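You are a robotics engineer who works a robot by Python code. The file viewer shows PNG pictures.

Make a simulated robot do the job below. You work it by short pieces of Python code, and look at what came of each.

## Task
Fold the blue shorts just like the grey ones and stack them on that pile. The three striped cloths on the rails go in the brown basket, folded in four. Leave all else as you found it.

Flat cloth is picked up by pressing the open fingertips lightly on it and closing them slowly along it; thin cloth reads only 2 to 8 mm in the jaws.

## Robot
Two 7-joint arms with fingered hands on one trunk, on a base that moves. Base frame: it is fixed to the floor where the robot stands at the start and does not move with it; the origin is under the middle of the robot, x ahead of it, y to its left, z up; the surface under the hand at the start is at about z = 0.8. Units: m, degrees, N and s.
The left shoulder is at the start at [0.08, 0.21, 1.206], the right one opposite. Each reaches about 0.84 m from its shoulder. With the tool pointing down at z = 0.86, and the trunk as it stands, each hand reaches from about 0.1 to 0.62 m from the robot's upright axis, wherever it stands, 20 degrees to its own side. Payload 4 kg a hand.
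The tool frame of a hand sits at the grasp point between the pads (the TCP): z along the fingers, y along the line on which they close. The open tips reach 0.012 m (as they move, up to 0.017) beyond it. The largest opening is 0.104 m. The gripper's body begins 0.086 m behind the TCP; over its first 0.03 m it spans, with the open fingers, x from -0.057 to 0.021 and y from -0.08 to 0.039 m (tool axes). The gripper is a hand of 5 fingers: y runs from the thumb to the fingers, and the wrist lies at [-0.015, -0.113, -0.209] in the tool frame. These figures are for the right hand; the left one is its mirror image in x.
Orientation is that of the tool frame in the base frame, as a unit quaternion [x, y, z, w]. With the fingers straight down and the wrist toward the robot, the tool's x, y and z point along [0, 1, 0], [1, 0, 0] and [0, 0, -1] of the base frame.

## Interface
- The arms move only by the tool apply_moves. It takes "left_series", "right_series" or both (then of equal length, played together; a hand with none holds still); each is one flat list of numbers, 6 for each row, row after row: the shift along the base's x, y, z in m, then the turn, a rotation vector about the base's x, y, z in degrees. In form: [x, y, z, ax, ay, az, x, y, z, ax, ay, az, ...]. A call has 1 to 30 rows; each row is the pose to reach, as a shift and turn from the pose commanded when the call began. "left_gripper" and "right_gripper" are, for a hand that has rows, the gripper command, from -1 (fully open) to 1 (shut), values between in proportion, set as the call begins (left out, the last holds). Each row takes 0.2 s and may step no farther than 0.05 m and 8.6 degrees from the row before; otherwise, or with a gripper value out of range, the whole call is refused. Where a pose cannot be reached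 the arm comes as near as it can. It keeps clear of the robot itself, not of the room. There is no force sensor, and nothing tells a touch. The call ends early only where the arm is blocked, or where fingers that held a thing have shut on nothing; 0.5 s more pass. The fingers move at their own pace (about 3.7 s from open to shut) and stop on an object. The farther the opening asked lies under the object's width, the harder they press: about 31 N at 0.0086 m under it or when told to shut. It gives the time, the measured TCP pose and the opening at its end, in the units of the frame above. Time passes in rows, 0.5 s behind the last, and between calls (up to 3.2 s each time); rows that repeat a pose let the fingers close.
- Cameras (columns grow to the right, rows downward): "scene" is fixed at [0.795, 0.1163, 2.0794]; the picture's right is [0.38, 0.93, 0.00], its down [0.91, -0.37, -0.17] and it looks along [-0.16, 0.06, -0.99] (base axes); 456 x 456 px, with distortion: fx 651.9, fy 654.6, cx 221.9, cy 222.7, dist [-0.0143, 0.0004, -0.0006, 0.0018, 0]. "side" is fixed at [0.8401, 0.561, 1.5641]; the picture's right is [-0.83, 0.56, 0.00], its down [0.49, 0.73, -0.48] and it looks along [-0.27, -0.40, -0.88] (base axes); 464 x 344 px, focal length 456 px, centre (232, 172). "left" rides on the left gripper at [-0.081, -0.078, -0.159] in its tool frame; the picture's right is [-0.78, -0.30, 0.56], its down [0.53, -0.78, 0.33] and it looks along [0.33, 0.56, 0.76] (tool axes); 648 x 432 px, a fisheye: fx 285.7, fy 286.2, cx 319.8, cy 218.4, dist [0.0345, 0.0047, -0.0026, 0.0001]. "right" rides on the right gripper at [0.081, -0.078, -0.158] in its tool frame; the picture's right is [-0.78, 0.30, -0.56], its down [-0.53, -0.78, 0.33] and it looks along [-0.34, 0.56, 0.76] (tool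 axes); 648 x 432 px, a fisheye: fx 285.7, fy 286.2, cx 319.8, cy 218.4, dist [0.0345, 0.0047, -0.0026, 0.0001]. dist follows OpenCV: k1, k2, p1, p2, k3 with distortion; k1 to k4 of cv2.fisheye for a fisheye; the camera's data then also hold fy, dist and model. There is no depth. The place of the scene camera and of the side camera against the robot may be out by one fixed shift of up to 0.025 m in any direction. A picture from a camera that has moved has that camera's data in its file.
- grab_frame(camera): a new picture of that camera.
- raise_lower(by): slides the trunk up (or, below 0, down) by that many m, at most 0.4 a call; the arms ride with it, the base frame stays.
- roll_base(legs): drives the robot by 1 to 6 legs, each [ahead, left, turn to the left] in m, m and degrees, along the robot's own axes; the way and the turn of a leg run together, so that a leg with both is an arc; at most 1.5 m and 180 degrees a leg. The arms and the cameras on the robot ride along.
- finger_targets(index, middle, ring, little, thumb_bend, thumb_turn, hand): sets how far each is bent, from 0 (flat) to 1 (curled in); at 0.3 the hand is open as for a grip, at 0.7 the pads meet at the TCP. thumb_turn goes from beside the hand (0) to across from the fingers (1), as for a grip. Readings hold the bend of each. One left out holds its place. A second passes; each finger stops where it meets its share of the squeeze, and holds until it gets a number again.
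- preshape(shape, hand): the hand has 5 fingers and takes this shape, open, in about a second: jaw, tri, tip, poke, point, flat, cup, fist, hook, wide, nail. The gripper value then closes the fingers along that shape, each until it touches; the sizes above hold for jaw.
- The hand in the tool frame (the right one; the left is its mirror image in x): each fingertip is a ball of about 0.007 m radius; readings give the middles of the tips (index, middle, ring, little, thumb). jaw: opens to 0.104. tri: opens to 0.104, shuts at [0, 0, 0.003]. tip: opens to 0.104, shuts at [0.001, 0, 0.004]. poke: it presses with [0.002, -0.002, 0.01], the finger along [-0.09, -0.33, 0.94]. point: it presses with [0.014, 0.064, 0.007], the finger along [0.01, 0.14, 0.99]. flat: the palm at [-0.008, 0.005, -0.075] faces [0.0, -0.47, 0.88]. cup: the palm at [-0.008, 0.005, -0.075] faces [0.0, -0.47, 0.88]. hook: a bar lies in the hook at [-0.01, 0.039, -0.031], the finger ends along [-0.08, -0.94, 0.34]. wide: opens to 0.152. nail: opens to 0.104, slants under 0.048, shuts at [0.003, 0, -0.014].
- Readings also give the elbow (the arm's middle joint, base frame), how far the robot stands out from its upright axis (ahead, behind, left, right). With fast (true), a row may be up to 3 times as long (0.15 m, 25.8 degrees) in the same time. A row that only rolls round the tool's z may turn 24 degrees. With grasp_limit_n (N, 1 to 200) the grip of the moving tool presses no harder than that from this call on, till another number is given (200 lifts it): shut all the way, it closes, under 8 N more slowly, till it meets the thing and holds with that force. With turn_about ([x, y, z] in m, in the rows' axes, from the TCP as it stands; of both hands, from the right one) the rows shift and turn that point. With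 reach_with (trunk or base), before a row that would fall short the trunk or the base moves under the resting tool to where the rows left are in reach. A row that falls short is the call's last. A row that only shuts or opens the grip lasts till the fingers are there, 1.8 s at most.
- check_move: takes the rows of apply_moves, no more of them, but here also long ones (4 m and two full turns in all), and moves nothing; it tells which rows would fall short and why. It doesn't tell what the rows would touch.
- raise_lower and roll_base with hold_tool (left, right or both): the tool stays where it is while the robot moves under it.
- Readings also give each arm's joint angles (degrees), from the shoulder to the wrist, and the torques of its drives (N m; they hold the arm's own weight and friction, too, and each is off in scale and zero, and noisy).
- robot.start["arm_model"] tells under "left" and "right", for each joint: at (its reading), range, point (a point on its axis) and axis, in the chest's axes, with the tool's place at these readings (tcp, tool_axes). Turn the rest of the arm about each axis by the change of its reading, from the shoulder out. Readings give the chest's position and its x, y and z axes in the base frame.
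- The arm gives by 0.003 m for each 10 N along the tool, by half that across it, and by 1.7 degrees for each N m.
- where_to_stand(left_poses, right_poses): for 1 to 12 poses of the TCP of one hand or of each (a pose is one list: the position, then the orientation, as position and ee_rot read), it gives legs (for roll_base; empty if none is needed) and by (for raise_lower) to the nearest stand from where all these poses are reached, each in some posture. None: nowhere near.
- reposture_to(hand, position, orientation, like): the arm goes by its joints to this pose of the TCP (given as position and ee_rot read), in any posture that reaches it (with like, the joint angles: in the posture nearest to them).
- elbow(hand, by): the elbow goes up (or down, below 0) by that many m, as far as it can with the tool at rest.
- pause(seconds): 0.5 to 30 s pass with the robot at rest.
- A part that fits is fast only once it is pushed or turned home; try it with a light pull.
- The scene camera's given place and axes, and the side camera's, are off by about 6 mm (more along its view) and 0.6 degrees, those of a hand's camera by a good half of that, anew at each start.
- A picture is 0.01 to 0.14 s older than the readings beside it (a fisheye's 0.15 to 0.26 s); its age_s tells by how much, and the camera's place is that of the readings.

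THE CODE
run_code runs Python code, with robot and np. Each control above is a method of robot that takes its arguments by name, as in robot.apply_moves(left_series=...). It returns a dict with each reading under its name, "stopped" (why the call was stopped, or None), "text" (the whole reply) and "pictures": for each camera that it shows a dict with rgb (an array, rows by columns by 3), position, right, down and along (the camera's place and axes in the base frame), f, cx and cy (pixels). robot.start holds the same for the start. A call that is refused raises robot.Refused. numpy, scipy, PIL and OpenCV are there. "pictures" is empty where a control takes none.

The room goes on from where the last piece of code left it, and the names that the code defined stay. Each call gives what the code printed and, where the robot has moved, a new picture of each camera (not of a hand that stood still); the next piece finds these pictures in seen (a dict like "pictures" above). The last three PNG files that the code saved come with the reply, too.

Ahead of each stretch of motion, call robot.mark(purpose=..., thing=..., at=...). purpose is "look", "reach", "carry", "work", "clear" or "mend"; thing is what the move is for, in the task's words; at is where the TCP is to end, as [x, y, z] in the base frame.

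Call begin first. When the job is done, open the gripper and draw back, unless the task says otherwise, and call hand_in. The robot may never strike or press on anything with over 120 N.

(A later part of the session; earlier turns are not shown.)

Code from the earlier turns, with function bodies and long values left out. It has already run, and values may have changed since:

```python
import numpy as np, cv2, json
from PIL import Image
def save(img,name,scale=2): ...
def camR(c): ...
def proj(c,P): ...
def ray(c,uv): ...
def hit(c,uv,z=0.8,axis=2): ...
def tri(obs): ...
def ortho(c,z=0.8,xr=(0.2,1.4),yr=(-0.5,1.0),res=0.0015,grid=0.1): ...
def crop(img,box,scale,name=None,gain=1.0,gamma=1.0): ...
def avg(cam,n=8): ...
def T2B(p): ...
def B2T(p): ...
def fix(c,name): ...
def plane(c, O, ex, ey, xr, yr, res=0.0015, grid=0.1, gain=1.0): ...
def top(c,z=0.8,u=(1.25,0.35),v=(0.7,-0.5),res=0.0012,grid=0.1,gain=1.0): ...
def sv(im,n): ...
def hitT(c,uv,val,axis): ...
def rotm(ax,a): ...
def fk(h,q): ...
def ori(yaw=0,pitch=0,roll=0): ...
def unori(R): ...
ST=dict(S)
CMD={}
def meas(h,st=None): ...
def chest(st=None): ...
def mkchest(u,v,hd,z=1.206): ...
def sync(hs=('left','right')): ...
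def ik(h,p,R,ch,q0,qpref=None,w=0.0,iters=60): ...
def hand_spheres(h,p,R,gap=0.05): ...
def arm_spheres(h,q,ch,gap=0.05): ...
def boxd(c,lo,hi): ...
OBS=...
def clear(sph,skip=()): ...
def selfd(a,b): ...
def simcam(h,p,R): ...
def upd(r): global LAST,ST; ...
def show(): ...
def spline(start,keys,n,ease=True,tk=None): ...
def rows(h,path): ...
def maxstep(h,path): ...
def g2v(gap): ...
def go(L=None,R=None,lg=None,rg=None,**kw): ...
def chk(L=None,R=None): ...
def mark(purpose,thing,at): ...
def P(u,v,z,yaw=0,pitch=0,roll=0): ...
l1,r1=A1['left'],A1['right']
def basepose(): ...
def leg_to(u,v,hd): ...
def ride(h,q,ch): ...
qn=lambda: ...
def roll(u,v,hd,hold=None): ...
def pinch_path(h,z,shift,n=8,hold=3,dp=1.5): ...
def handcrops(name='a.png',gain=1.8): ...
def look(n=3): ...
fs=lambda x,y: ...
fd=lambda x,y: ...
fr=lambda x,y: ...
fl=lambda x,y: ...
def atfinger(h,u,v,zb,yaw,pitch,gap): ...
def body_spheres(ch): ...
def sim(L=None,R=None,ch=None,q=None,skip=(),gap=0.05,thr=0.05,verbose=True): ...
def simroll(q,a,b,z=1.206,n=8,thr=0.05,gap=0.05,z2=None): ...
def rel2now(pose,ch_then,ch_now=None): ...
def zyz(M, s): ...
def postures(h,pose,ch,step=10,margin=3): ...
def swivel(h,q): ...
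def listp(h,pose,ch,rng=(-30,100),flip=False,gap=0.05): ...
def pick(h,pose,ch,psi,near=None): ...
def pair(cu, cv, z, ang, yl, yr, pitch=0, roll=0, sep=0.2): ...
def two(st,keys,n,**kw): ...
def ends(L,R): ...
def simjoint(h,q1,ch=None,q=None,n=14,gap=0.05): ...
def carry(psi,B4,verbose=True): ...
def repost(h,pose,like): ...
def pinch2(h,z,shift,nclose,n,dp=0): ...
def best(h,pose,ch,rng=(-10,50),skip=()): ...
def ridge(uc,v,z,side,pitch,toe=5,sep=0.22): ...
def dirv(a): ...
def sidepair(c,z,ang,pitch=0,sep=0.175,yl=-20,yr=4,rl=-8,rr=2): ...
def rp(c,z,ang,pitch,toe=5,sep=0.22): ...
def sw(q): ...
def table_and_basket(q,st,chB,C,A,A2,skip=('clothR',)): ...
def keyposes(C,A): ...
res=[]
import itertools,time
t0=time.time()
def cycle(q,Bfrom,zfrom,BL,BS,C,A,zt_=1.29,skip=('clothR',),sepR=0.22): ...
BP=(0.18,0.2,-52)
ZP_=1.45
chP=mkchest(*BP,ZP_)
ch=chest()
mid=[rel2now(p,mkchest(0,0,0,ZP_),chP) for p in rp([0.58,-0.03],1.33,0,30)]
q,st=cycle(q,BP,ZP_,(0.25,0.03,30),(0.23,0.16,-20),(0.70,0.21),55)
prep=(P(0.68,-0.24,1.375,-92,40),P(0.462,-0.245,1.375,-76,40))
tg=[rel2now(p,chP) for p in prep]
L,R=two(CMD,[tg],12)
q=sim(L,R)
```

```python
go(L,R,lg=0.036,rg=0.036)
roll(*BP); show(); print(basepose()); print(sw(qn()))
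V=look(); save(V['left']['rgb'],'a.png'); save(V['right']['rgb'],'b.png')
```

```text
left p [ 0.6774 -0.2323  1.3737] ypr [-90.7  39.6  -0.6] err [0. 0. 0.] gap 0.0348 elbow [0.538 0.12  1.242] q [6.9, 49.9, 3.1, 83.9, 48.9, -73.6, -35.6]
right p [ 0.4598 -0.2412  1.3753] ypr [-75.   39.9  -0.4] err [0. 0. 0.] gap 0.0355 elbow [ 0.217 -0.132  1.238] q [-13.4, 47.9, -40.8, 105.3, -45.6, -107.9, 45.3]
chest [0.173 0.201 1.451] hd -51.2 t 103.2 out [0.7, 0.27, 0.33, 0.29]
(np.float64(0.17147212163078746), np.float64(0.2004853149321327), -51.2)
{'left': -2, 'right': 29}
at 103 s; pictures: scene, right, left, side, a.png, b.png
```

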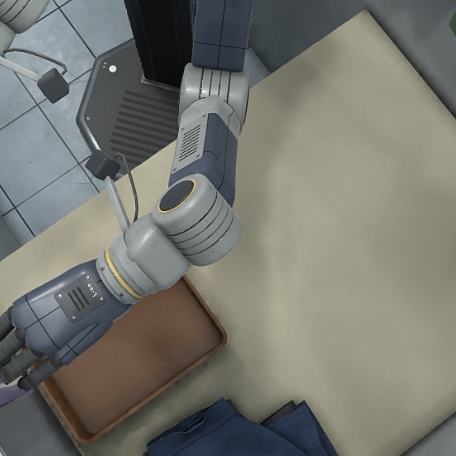

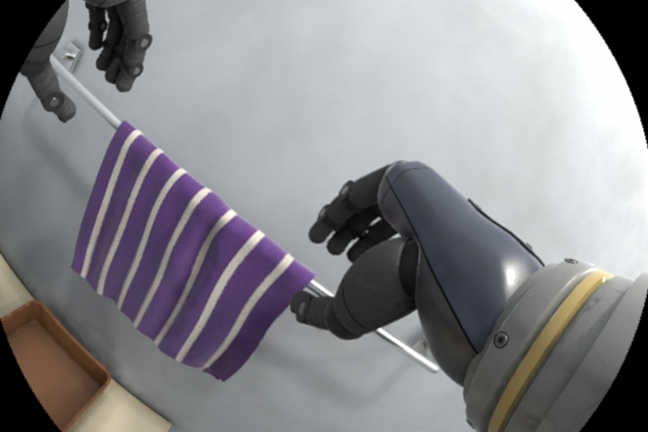

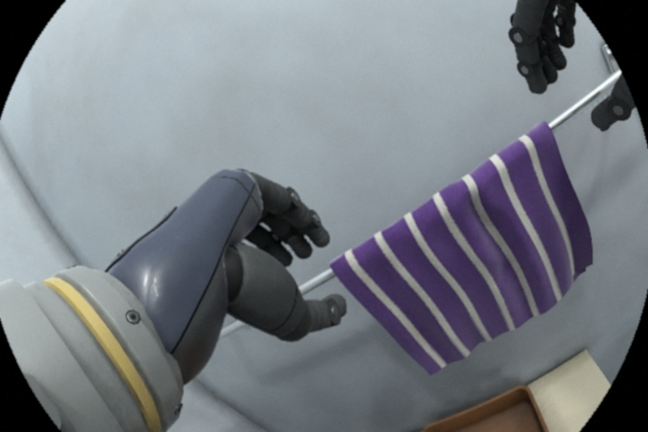

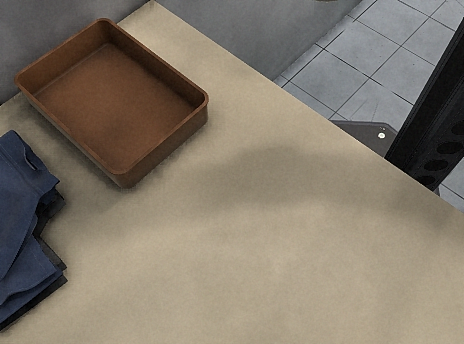

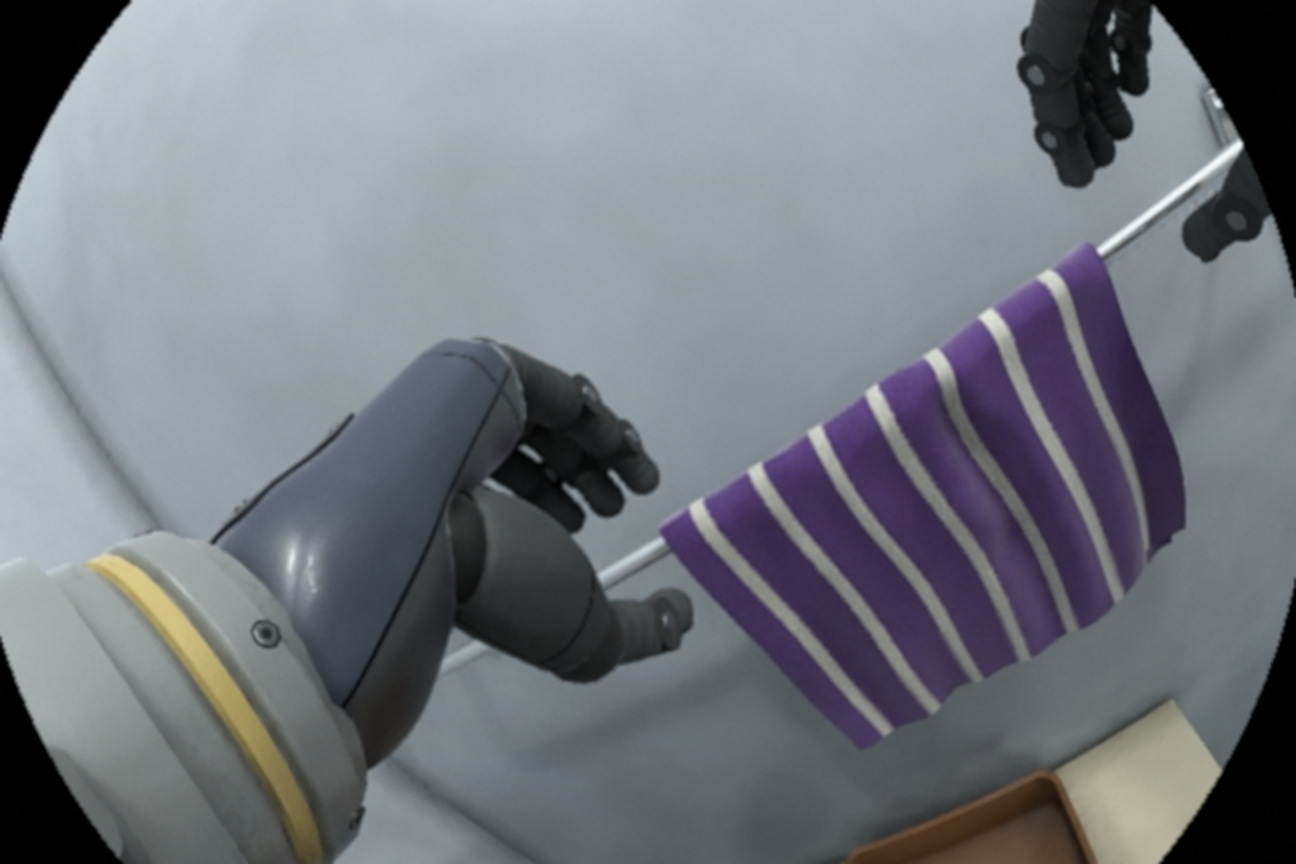

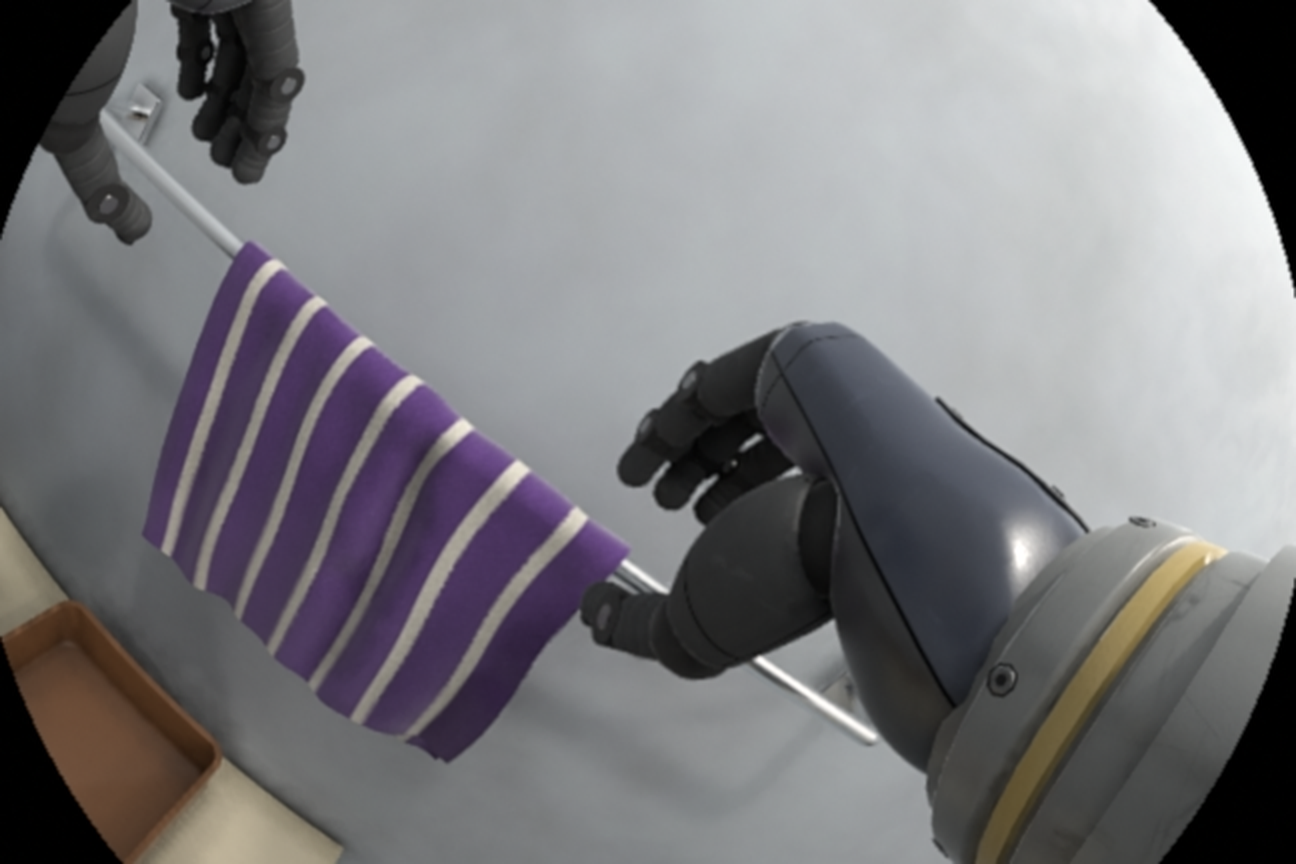

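```python
A6=V
def railview(c,v0,z0,ur,half=0.025,res=0.00025,gain=1.2):
    # strip through (v0,z0), square to the line of sight; returns image, and the across-direction
    cp=B2T(np.array(c['position'])); d=np.array([0,v0-cp[1],z0-cp[2]]); d/=np.linalg.norm(d); n=np.array([0,-d[2],d[1]]); n*=np.sign(n[2])
    im=plane(c,[0,v0,z0],[1,0,0],n,ur,(half,-half),res,0.01,gain); return im,n,cp
ims=[]
for c,ur in((V['left'],(0.78,0.66)),(V['right'],(0.78,0.66)),(r1,(0.78,0.66))):
    im,n,cp=railview(c,-0.331,1.32,ur); print(n.round(3),cp.round(3)); ims.append(im)
ims2=[]
for c,ur in((V['left'],(0.48,0.36)),(V['right'],(0.48,0.36))):
    im,n,cp=railview(c,-0.331,1.32,ur); ims2.append(im)
ims2.append(np.zeros_like(ims2[0]))
h=min(i.shape[0] for i in ims+ims2); w=min(i.shape[1] for i in ims+ims2)
sv(np.hstack([np.vstack([i[:h,:w] for i in ims]),np.vstack([i[:h,:w] for i in ims2])]),'a.png'); save(np.array(Image.open('a.png')),'a.png',1.5)
# fingertips drawn into the hand pictures
def tipsimg(h,c,box=(260,170,400,350)):
    p,R=meas(h); T=np.array(ST[h+'_fingertips']); W=T2B(p+T@R.T); uv=proj(c,W)
    im=np.array(crop(c['rgb'],box,5,None,1.8,0.8))
    for w,(x,y) in zip(W,uv):
        r=0.007/np.linalg.norm(w-c['position'])*286*5; cv2.circle(im,(int((x-box[0]+0.5)*5),int((y-box[1]+0.5)*5)),int(r),(255,0,0),1)
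    return im
sv(np.hstack([tipsimg('left',V['left']),tipsimg('right',V['right'])]),'b.png')
```

```text
[-0.    -0.436  0.9  ] [ 0.6   -0.07   1.446]
[-0.    -0.427  0.904] [ 0.497 -0.063  1.446]
[-0.     0.463  0.887] [ 0.546 -0.035  1.166]
at 103 s; pictures: a.png, b.png
```

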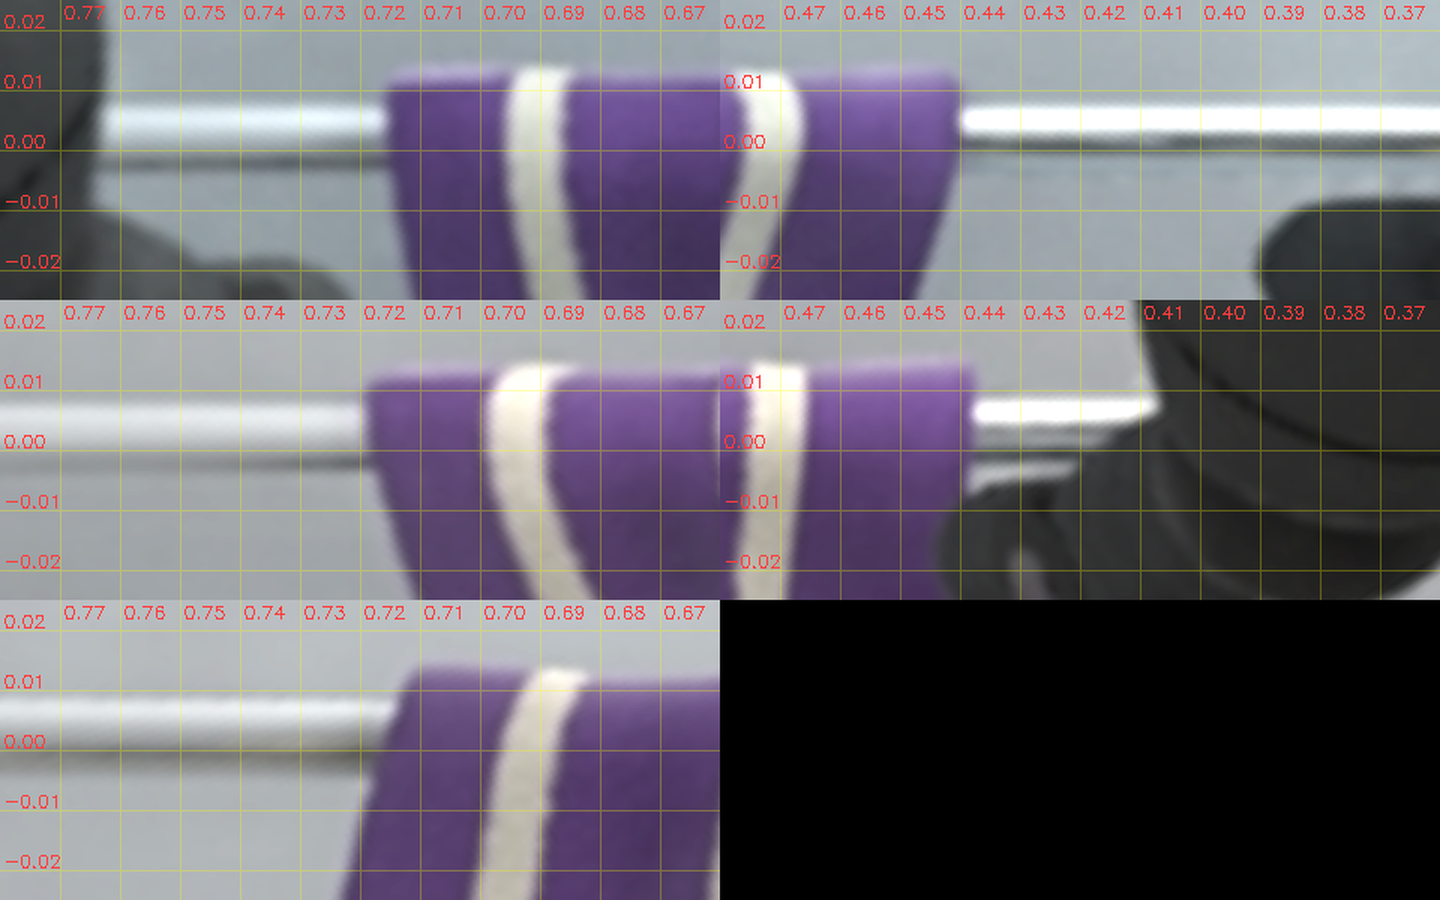

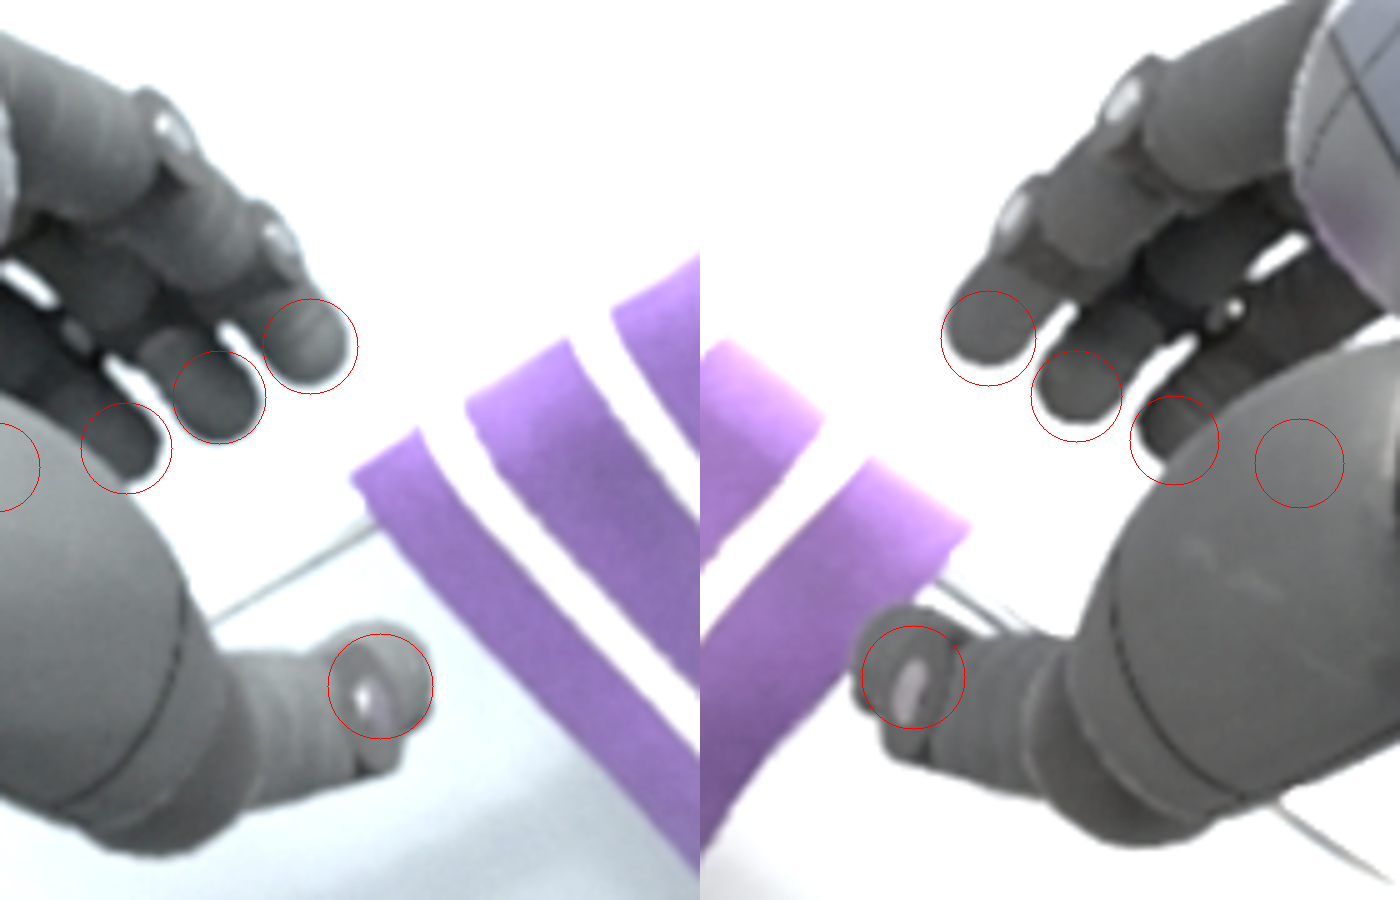

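```python
def onrail(uc,v,z,side,pitch,back,sep=0.219,toe=5):
    out=[]
    for p,R in ridge(uc,v,z,side,pitch,toe,sep): out.append((p-R[:,2]*back,R))
    return tuple(out)
RP=dict(uc=0.5775,v=-0.3315,z=1.322,side=-1,pitch=35)
L,R=two(CMD,[onrail(**RP,back=0.04),onrail(**RP,back=0.0045)],10,tk=np.array([0.55,1]))
print(maxstep('left',L),maxstep('right',R)); sim(L,R,skip=('railR','clothR'),gap=0.035); chk(L,R)
mark('reach','purple striped cloth',R[-1][0])
go(L,R); show(); _=handcrops(gain=1.3)
```

```text
(np.float64(0.0201), np.float64(1.7)) (np.float64(0.0178), np.float64(3.1))
ikerr {'left': 0, 'right': 0} j6 {'left': 72, 'right': 107} self (0.03, 'cam', 'cam', 8) body (0.121, 'wrist', 'chest', 'right', 0)
  near {('left', 'wallR'): (0.035, 'tip', 8), ('right', 'wallR'): (0.035, 'tip', 8)}
   left [  2.  61.   1.  54.  50. -62. -48.] elbow [0.547 0.08  1.286]
   right [  -9.   48.  -35.   89.  -43. -100.   54.] elbow [ 0.206 -0.143  1.237]
check: every row is in reach
left p [ 0.6873 -0.3297  1.3254] ypr [-94.8  35.1  -0.2] err [ 0.0001 -0.0007 -0.0003] gap 0.0348 elbow [0.546 0.081 1.284] q [1.5, 60.1, 0.7, 55.9, 49.8, -62.6, -46.7]
right p [ 0.4683 -0.3294  1.3254] ypr [-85.  35.  -0.] err [ 0.0006 -0.0005 -0.0003] gap 0.0355 elbow [ 0.209 -0.131  1.232] q [-11.4, 46.5, -31.0, 90.3, -45.3, -98.5, 52.1]
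chest [0.174 0.199 1.451] hd -51.2 t 105.6 out [0.79, 0.27, 0.29, 0.29]
at 106 s; pictures: scene, right, left, side, a.png
```

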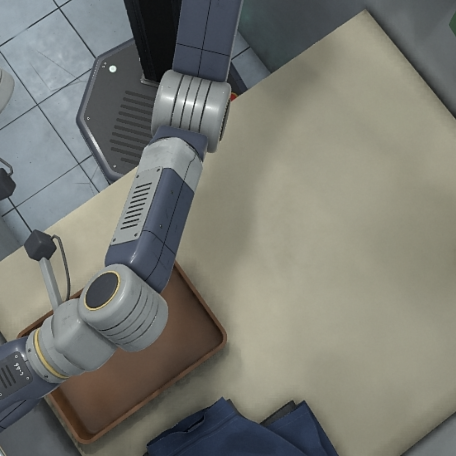

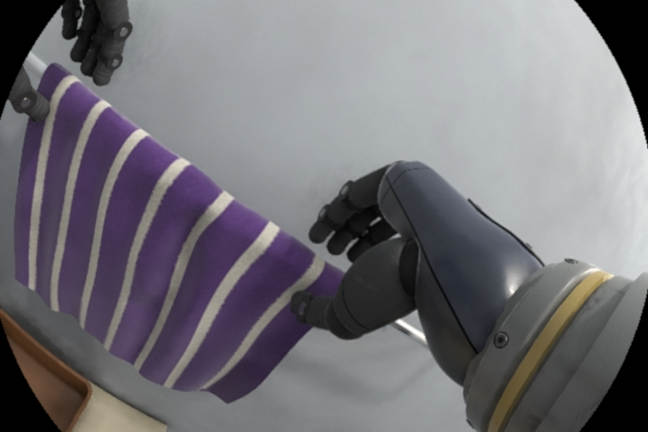

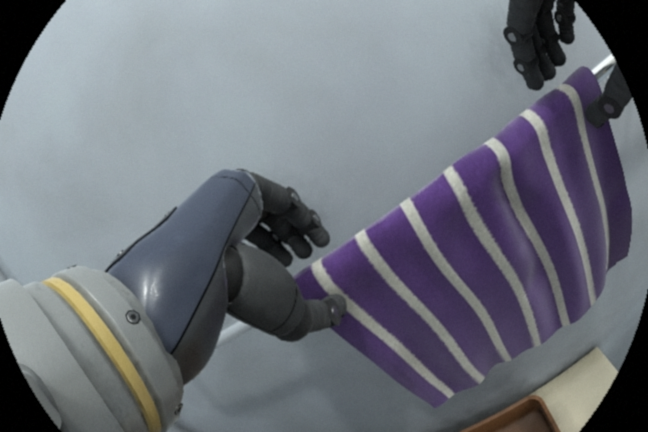

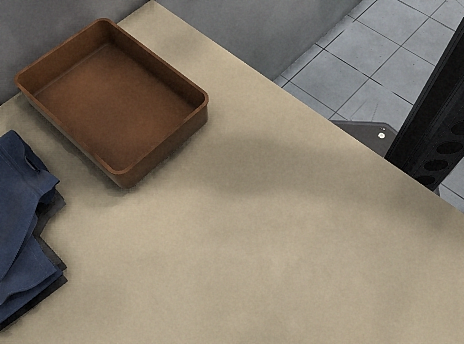

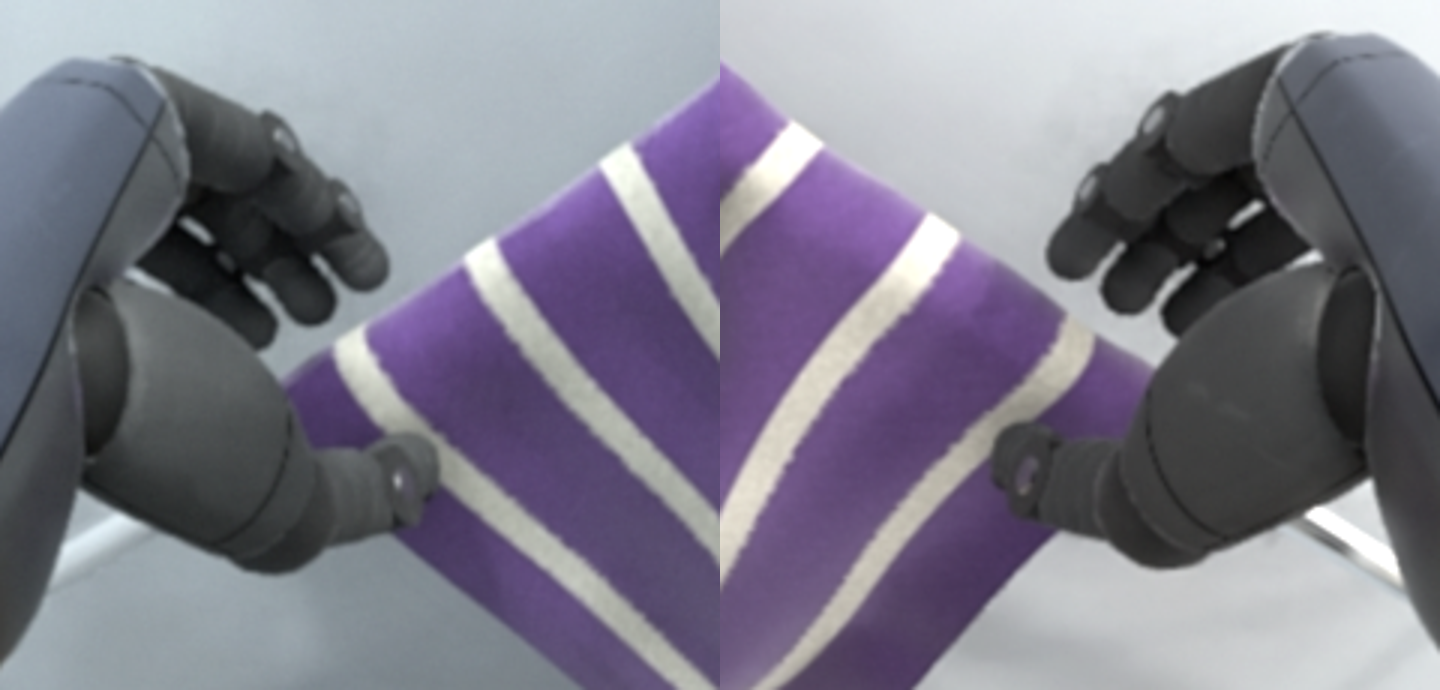

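```python
go([CMD['left']]*5,[CMD['right']]*5,lg=0,rg=0,grasp_limit_n=8); show(); print(ST['left_fingertips'],ST['right_fingertips']); _=handcrops(gain=1.3)
```

```text
left p [ 0.6876 -0.3268  1.334 ] ypr [-94.9  35.8   0.2] err [0.0004 0.0021 0.0083] gap 0.0032 elbow [0.548 0.08  1.287] q [1.6, 60.9, 0.8, 55.4, 50.1, -62.4, -47.0]
right p [ 0.4679 -0.3254  1.3318] ypr [-84.8  35.6   0.1] err [0.0001 0.0035 0.0061] gap 0.004 elbow [ 0.211 -0.131  1.234] q [-11.6, 47.0, -31.0, 90.1, -45.3, -98.4, 51.9]
chest [0.171 0.204 1.451] hd -51.2 t 108.5 out [0.77, 0.27, 0.29, 0.28]
[[-0.0054, 0.0086, 0.0048], [0.0115, 0.0089, 0.0052], [0.0269, 0.0027, -0.0002], [0.0428, 0.003, -0.0108], [-0.0022, -0.0082, 0.002]] [[0.006, 0.0085, 0.0045], [-0.0124, 0.0101, 0.0037], [-0.0266, 0.006, -0.0003], [-0.0432, 0.0043, -0.0113], [0.0016, -0.0061, 0.0015]]
at 109 s; pictures: scene, right, left, side, a.png
```

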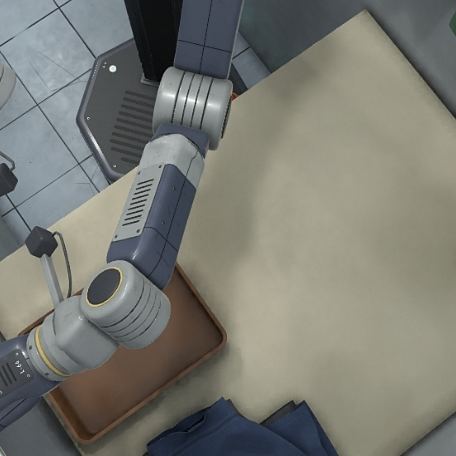

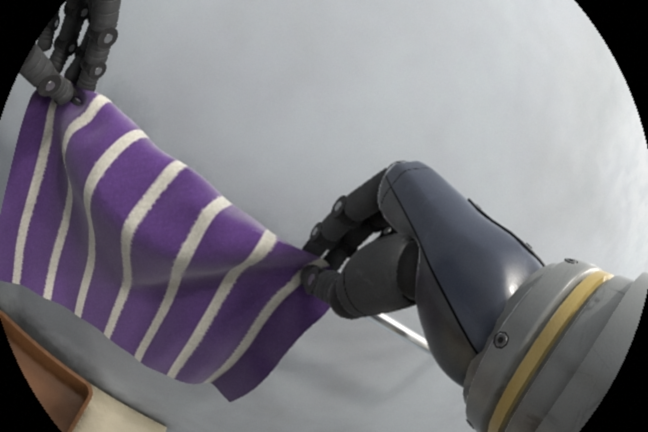

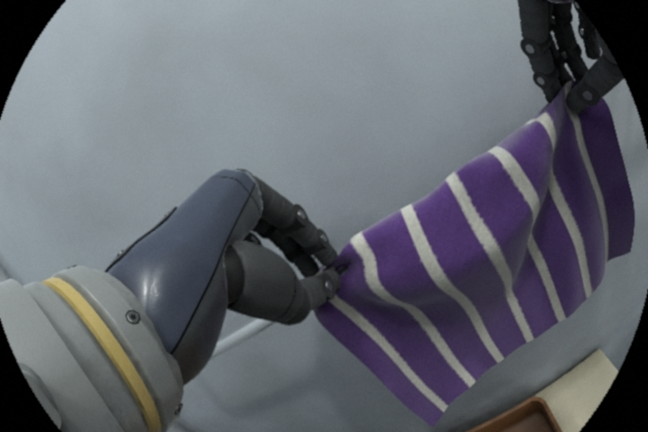

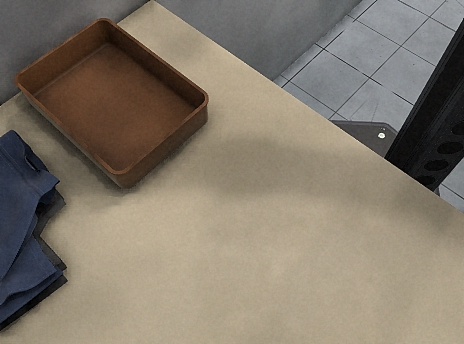

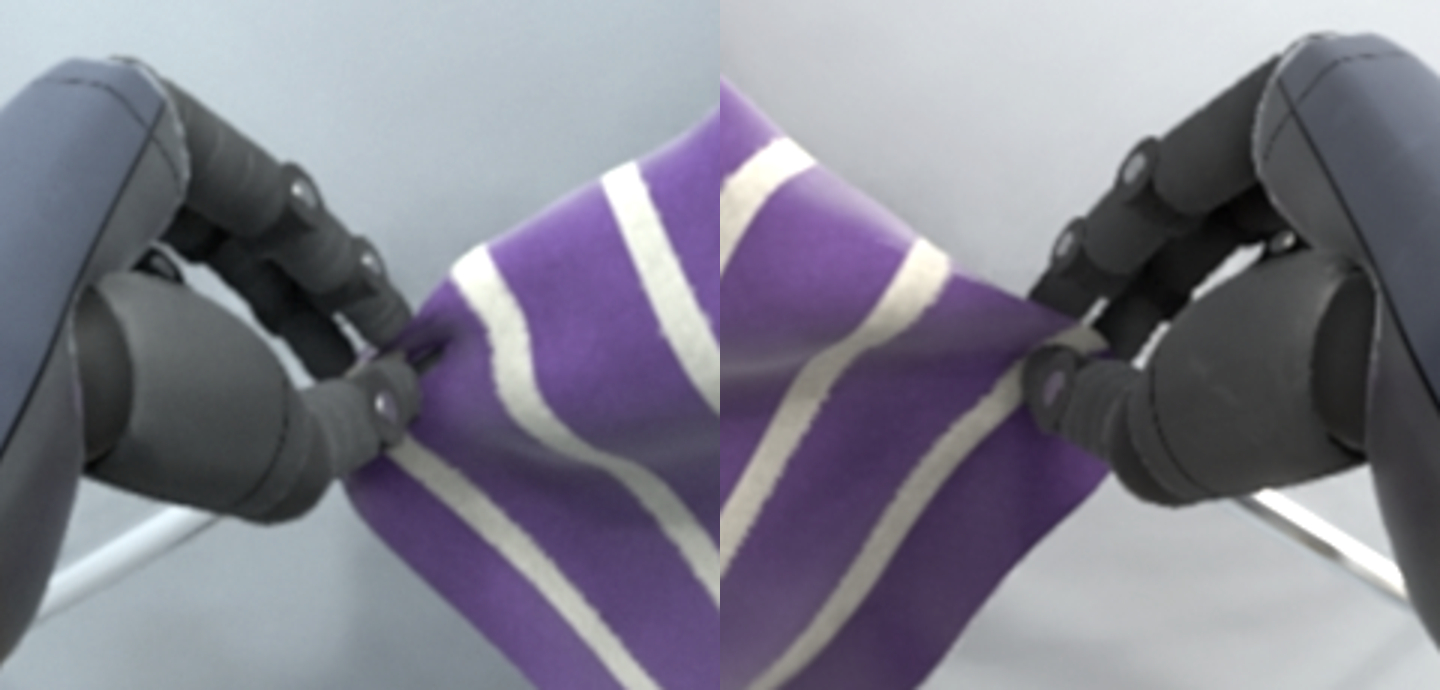

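```python
V=look(5)
a=np.array(crop(V['left']['rgb'],(290,220,390,330),7,None,1.5,0.8)); b=np.array(crop(V['right']['rgb'],(0,50,100,160),7,None,1.5,0.8)); sv(np.hstack([a,b]),'a.png')
a=np.array(crop(V['right']['rgb'],(260,220,360,330),7,None,1.5,0.8)); b=np.array(crop(V['left']['rgb'],(530,50,630,160),7,None,1.5,0.8)); sv(np.hstack([a,b]),'b.png')
```

```text
at 110 s; pictures: a.png, b.png
```

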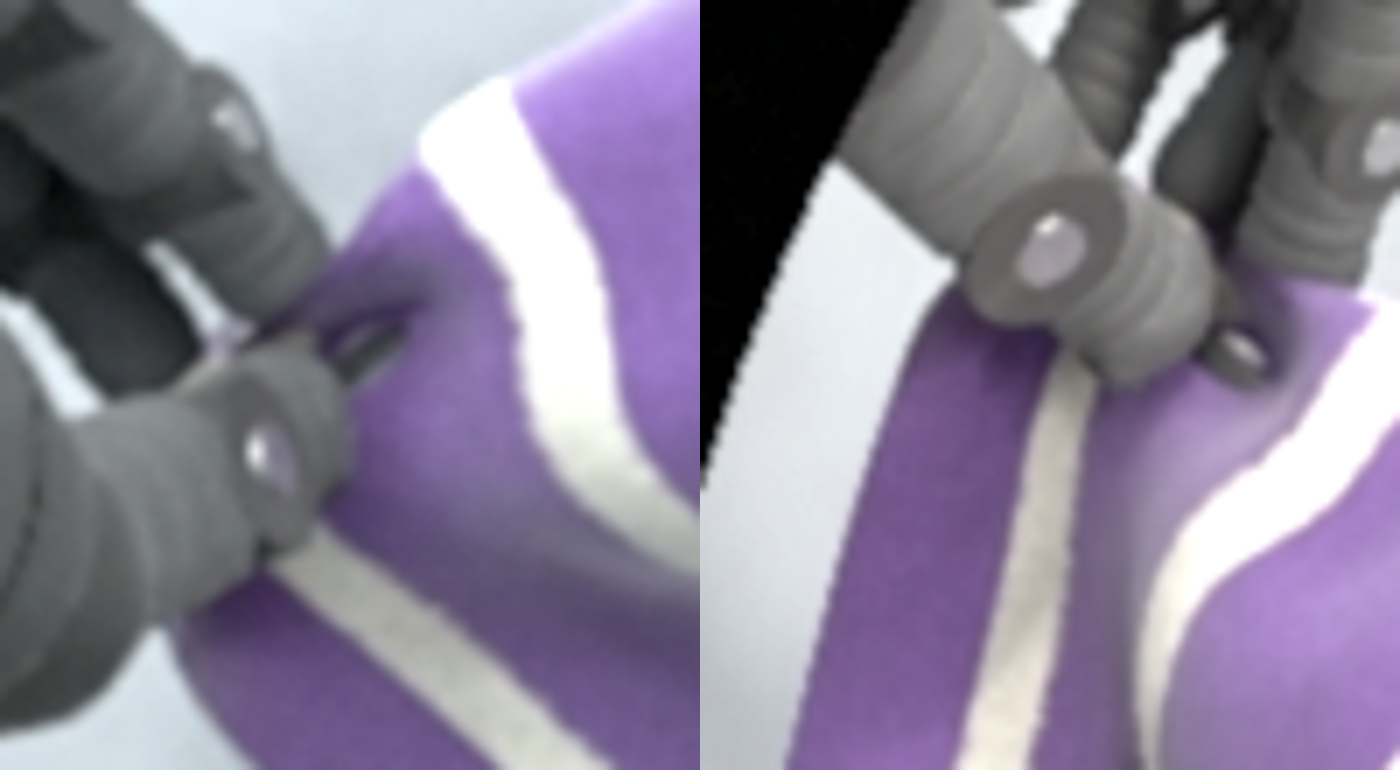

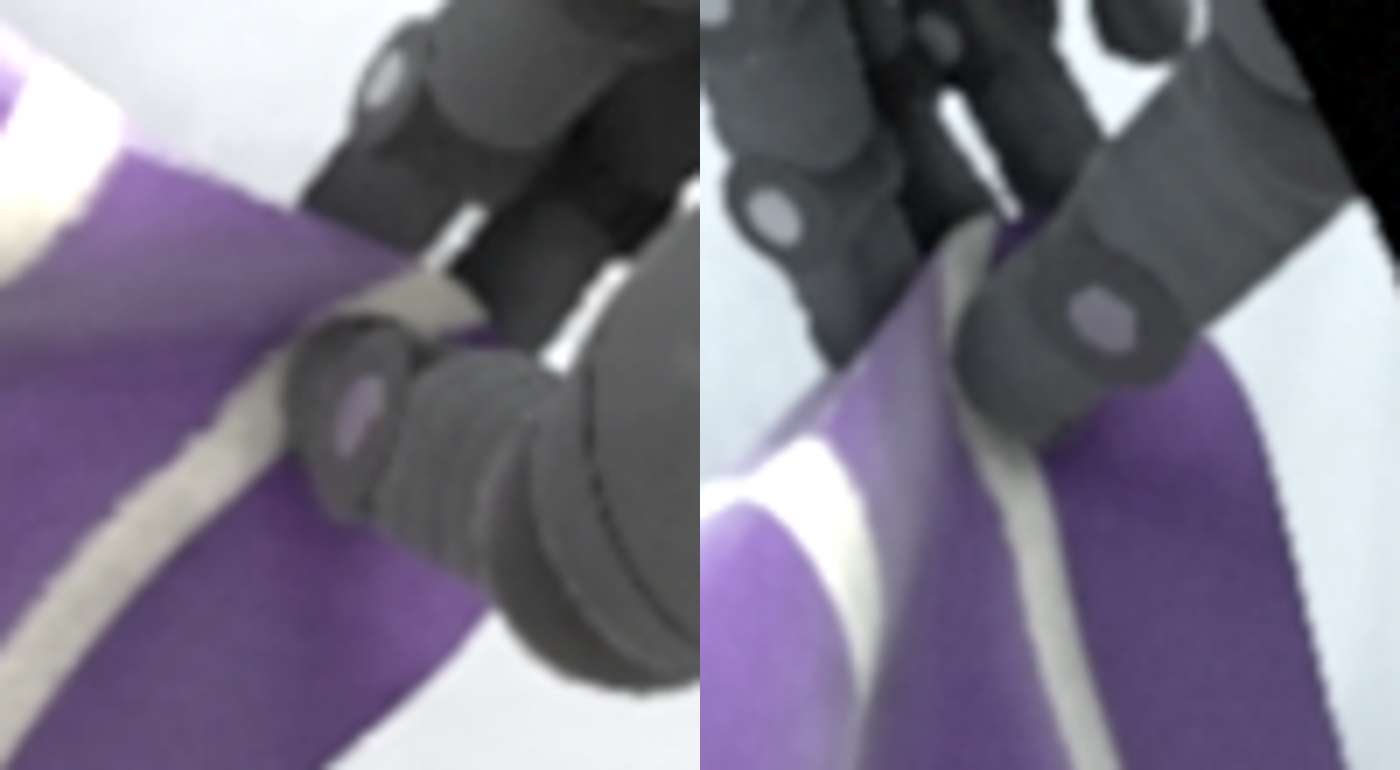

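```python
L,R=two(CMD,[onrail(**RP,back=0.016),onrail(**RP,back=0.05)],8,tk=np.array([0.45,1]))
mark('carry','purple striped cloth',R[-1][0])
go(L,R,lg=0,rg=0,grasp_limit_n=200); show(); print(ST['left_fingertips'],ST['right_fingertips']); _=handcrops(gain=1.3)
```

```text
left p [ 0.6909 -0.3035  1.363 ] ypr [-94.9  34.9  -0. ] err [ 0.0014 -0.0005  0.    ] gap 0.0 elbow [0.556 0.085 1.29 ] q [3.8, 61.5, 0.6, 61.9, 48.8, -68.9, -42.0]
right p [ 0.466  -0.3034  1.3631] ypr [-85.  35.  -0.] err [ 0.0005 -0.0005  0.0001] gap 0.0015 elbow [ 0.23  -0.132  1.249] q [-14.7, 51.1, -30.6, 92.8, -46.0, -105.2, 47.7]
chest [0.174 0.199 1.451] hd -51.2 t 112.4 out [0.76, 0.27, 0.3, 0.29]
[[-0.0069, 0.0085, 0.005], [0.0066, 0.0052, 0.004], [0.0266, -0.0027, -0.0022], [0.0433, 0.001, -0.0115], [-0.0037, -0.005, 0.0009]] [[0.006, 0.0085, 0.0045], [-0.0119, 0.006, 0.0029], [-0.0269, -0.0002, -0.003], [-0.043, 0.0046, -0.0113], [0.0002, -0.0029, 0.0012]]
at 113 s; pictures: scene, right, left, side, a.png
```

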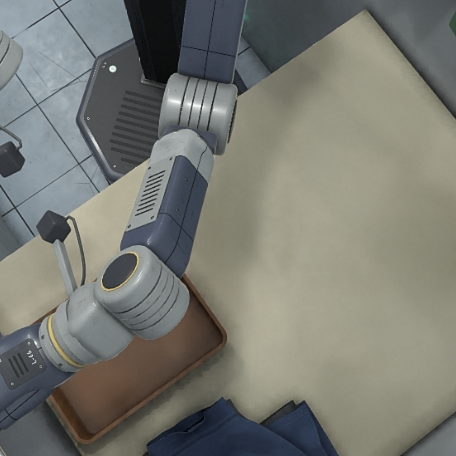

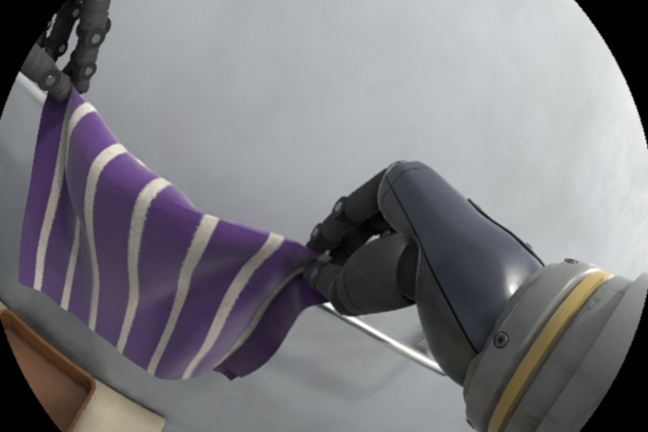

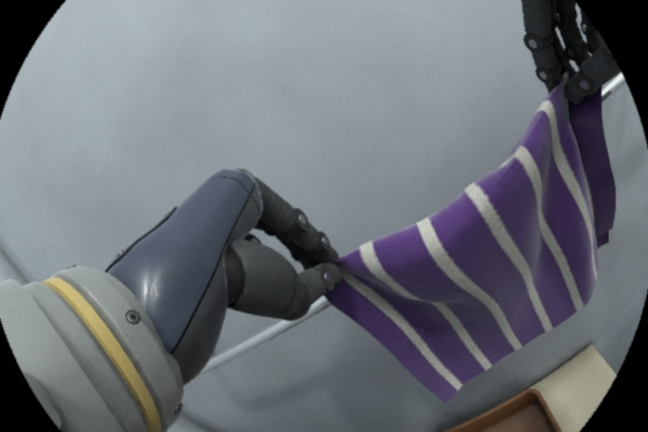

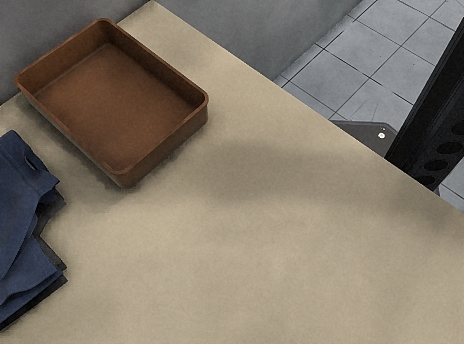

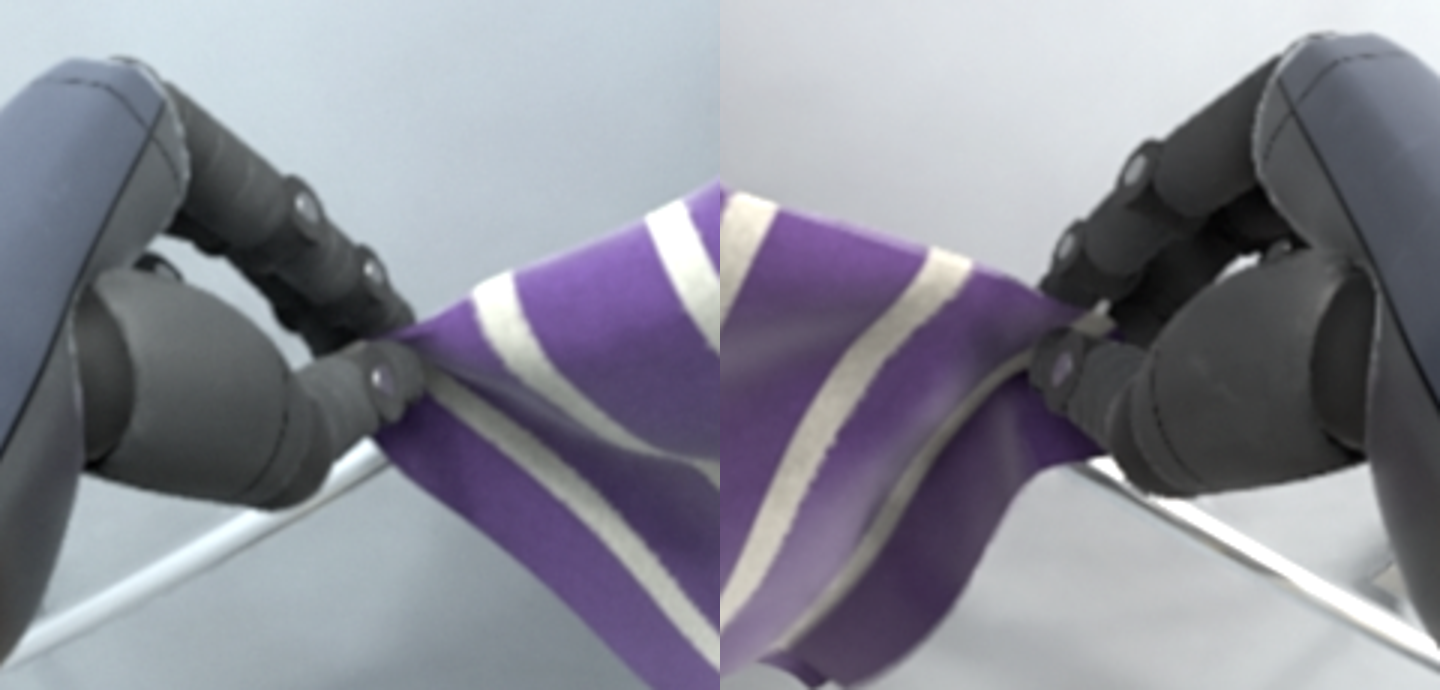

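```python
V=look()
Lp=[(339,260),(364,243),(423,220),(472,185),(521,148),(547,102),(566,80)]
Rp=[(72,90),(85,104),(117,145),(161,180),(211,216),(276,235),(322,256)]
pts=[]
for a,b in zip(Lp,Rp):
    p,e=tri([(V['left'],a),(V['right'],b)]); pts.append(B2T(p)); print(B2T(p).round(3),e)
pts=np.array(pts); print(np.linalg.norm(np.diff(pts,axis=0),axis=1).round(3))
a=plane(V['left'],[0,-0.305,0],[1,0,0],[0,0,1],(0.8,0.35),(1.42,1.08),0.0007,0.05,1.2); b=plane(V['right'],[0,-0.305,0],[1,0,0],[0,0,1],(0.8,0.35),(1.42,1.08),0.0007,0.05,1.2); sv(np.hstack([a,b]),'a.png')
```

```text
[ 0.674 -0.298  1.366] [0.0003, 0.0003]
[ 0.654 -0.293  1.368] [0.0011, 0.0011]
[ 0.617 -0.29   1.36 ] [0.0004, 0.0004]
[ 0.581 -0.292  1.359] [0.0005, 0.0005]
[ 0.543 -0.288  1.361] [0.0002, 0.0002]
[ 0.504 -0.298  1.37 ] [0.0002, 0.0002]
[ 0.466 -0.315  1.367] [0.0015, 0.0015]
[0.021 0.038 0.037 0.038 0.041 0.042]
at 117 s; pictures: a.png
```

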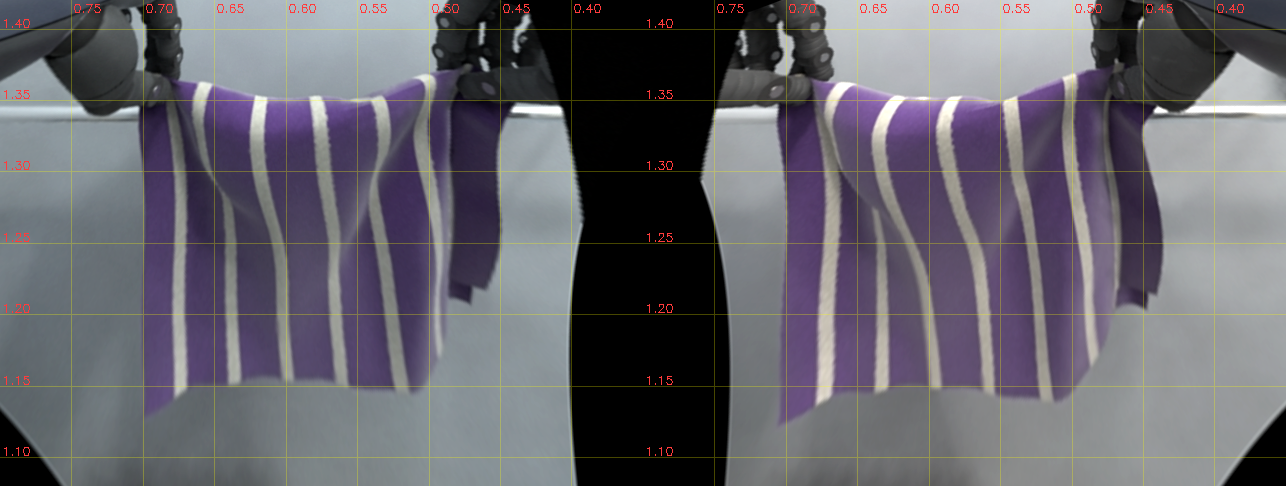

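```python
SR=0.226; ch=chest(); hd=-51.2
def relrp(x,y,z,ang,pitch,ch=None,sep=None):
    ch=ch or chest(); c0=mkchest(0,0,0,ch[0][2]); return tuple(rel2now(p,c0,ch) for p in rp([x,y],z,ang,pitch,sep=sep or SR))
mid=relrp(0.49,0.06,1.39,-5,34)
L,R=two(CMD,[rp([0.585,-0.25],1.405,-90,40,sep=SR),rp([0.585,-0.165],1.425,-86,42,sep=SR),mid],20)
print(maxstep('left',L),maxstep('right',R)); q=sim(L,R,skip=('clothR',),gap=0); chk(L,R); print(sw(q))
BL=(0.25,0.03,30); _=simroll(q,(0.174,0.199,-51.2),BL,z=1.45,gap=0)
```

```text
(np.float64(0.0274), np.float64(4.7)) (np.float64(0.0302), np.float64(4.5))
ikerr {'left': 0, 'right': 0} j6 {'left': 95, 'right': 112} self (0.035, 'cam', 'cam', 0) body (0.047, 'wrist', 'chest', 'right', 13)
  near {('left', 'railR'): (0.034, 'tip', 0), ('right', 'railR'): (0.034, 'tip', 0)}
   left [  8.  38.  -4. 129.  15. -96.  -1.] elbow [0.51  0.155 1.203]
   right [ -26.   40.  -12.  124.  -30. -100.   16.] elbow [ 0.217 -0.073  1.208]
check: every row is in reach
{'left': 3, 'right': 8}
roll near {} {'left': (array([0.597, 0.429, 1.389]), array([20., 34., -0.])), 'right': (array([0.692, 0.225, 1.389]), array([30., 34., -0.]))}
at 120 s; pictures: scene, side
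```

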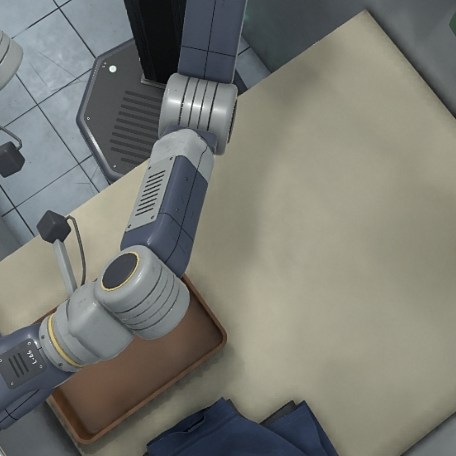

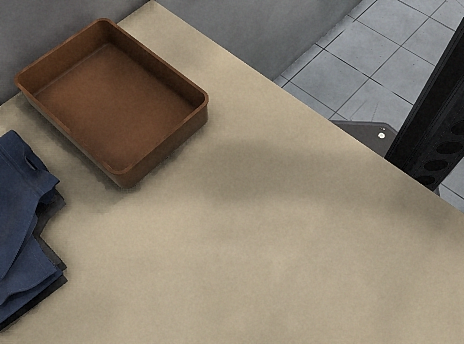

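```python
mark('carry','purple striped cloth',R[-1][0])
go(L,R); show(); print(ST['left_fingertips'],ST['right_fingertips'])
```

```text
left p [ 0.6221 -0.0817  1.3882] ypr [-61.2  33.9  -0.1] err [ 0.0001 -0.0001 -0.    ] gap 0.0 elbow [0.508 0.156 1.203] q [7.7, 38.1, -4.1, 129.0, 14.7, -95.8, -0.8]
right p [ 0.4342 -0.2085  1.3883] ypr [-51.4  34.1  -0. ] err [-0.     -0.001  -0.0001] gap 0.0015 elbow [ 0.227 -0.027  1.205] q [-39.2, 39.0, 2.7, 124.6, -35.8, -94.7, 8.6]
chest [0.173 0.201 1.451] hd -51.2 t 124.6 out [0.53, 0.27, 0.28, 0.3]
[[-0.0063, 0.0081, 0.0048], [0.0059, 0.0061, 0.0056], [0.0266, -0.0027, -0.0022], [0.0433, 0.001, -0.0115], [-0.0037, -0.005, 0.0009]] [[0.006, 0.0085, 0.0045], [-0.0119, 0.006, 0.0029], [-0.0269, -0.0002, -0.003], [-0.043, 0.0046, -0.0113], [0.0003, -0.0023, 0.0006]]
at 125 s; pictures: scene, right, left, side
```

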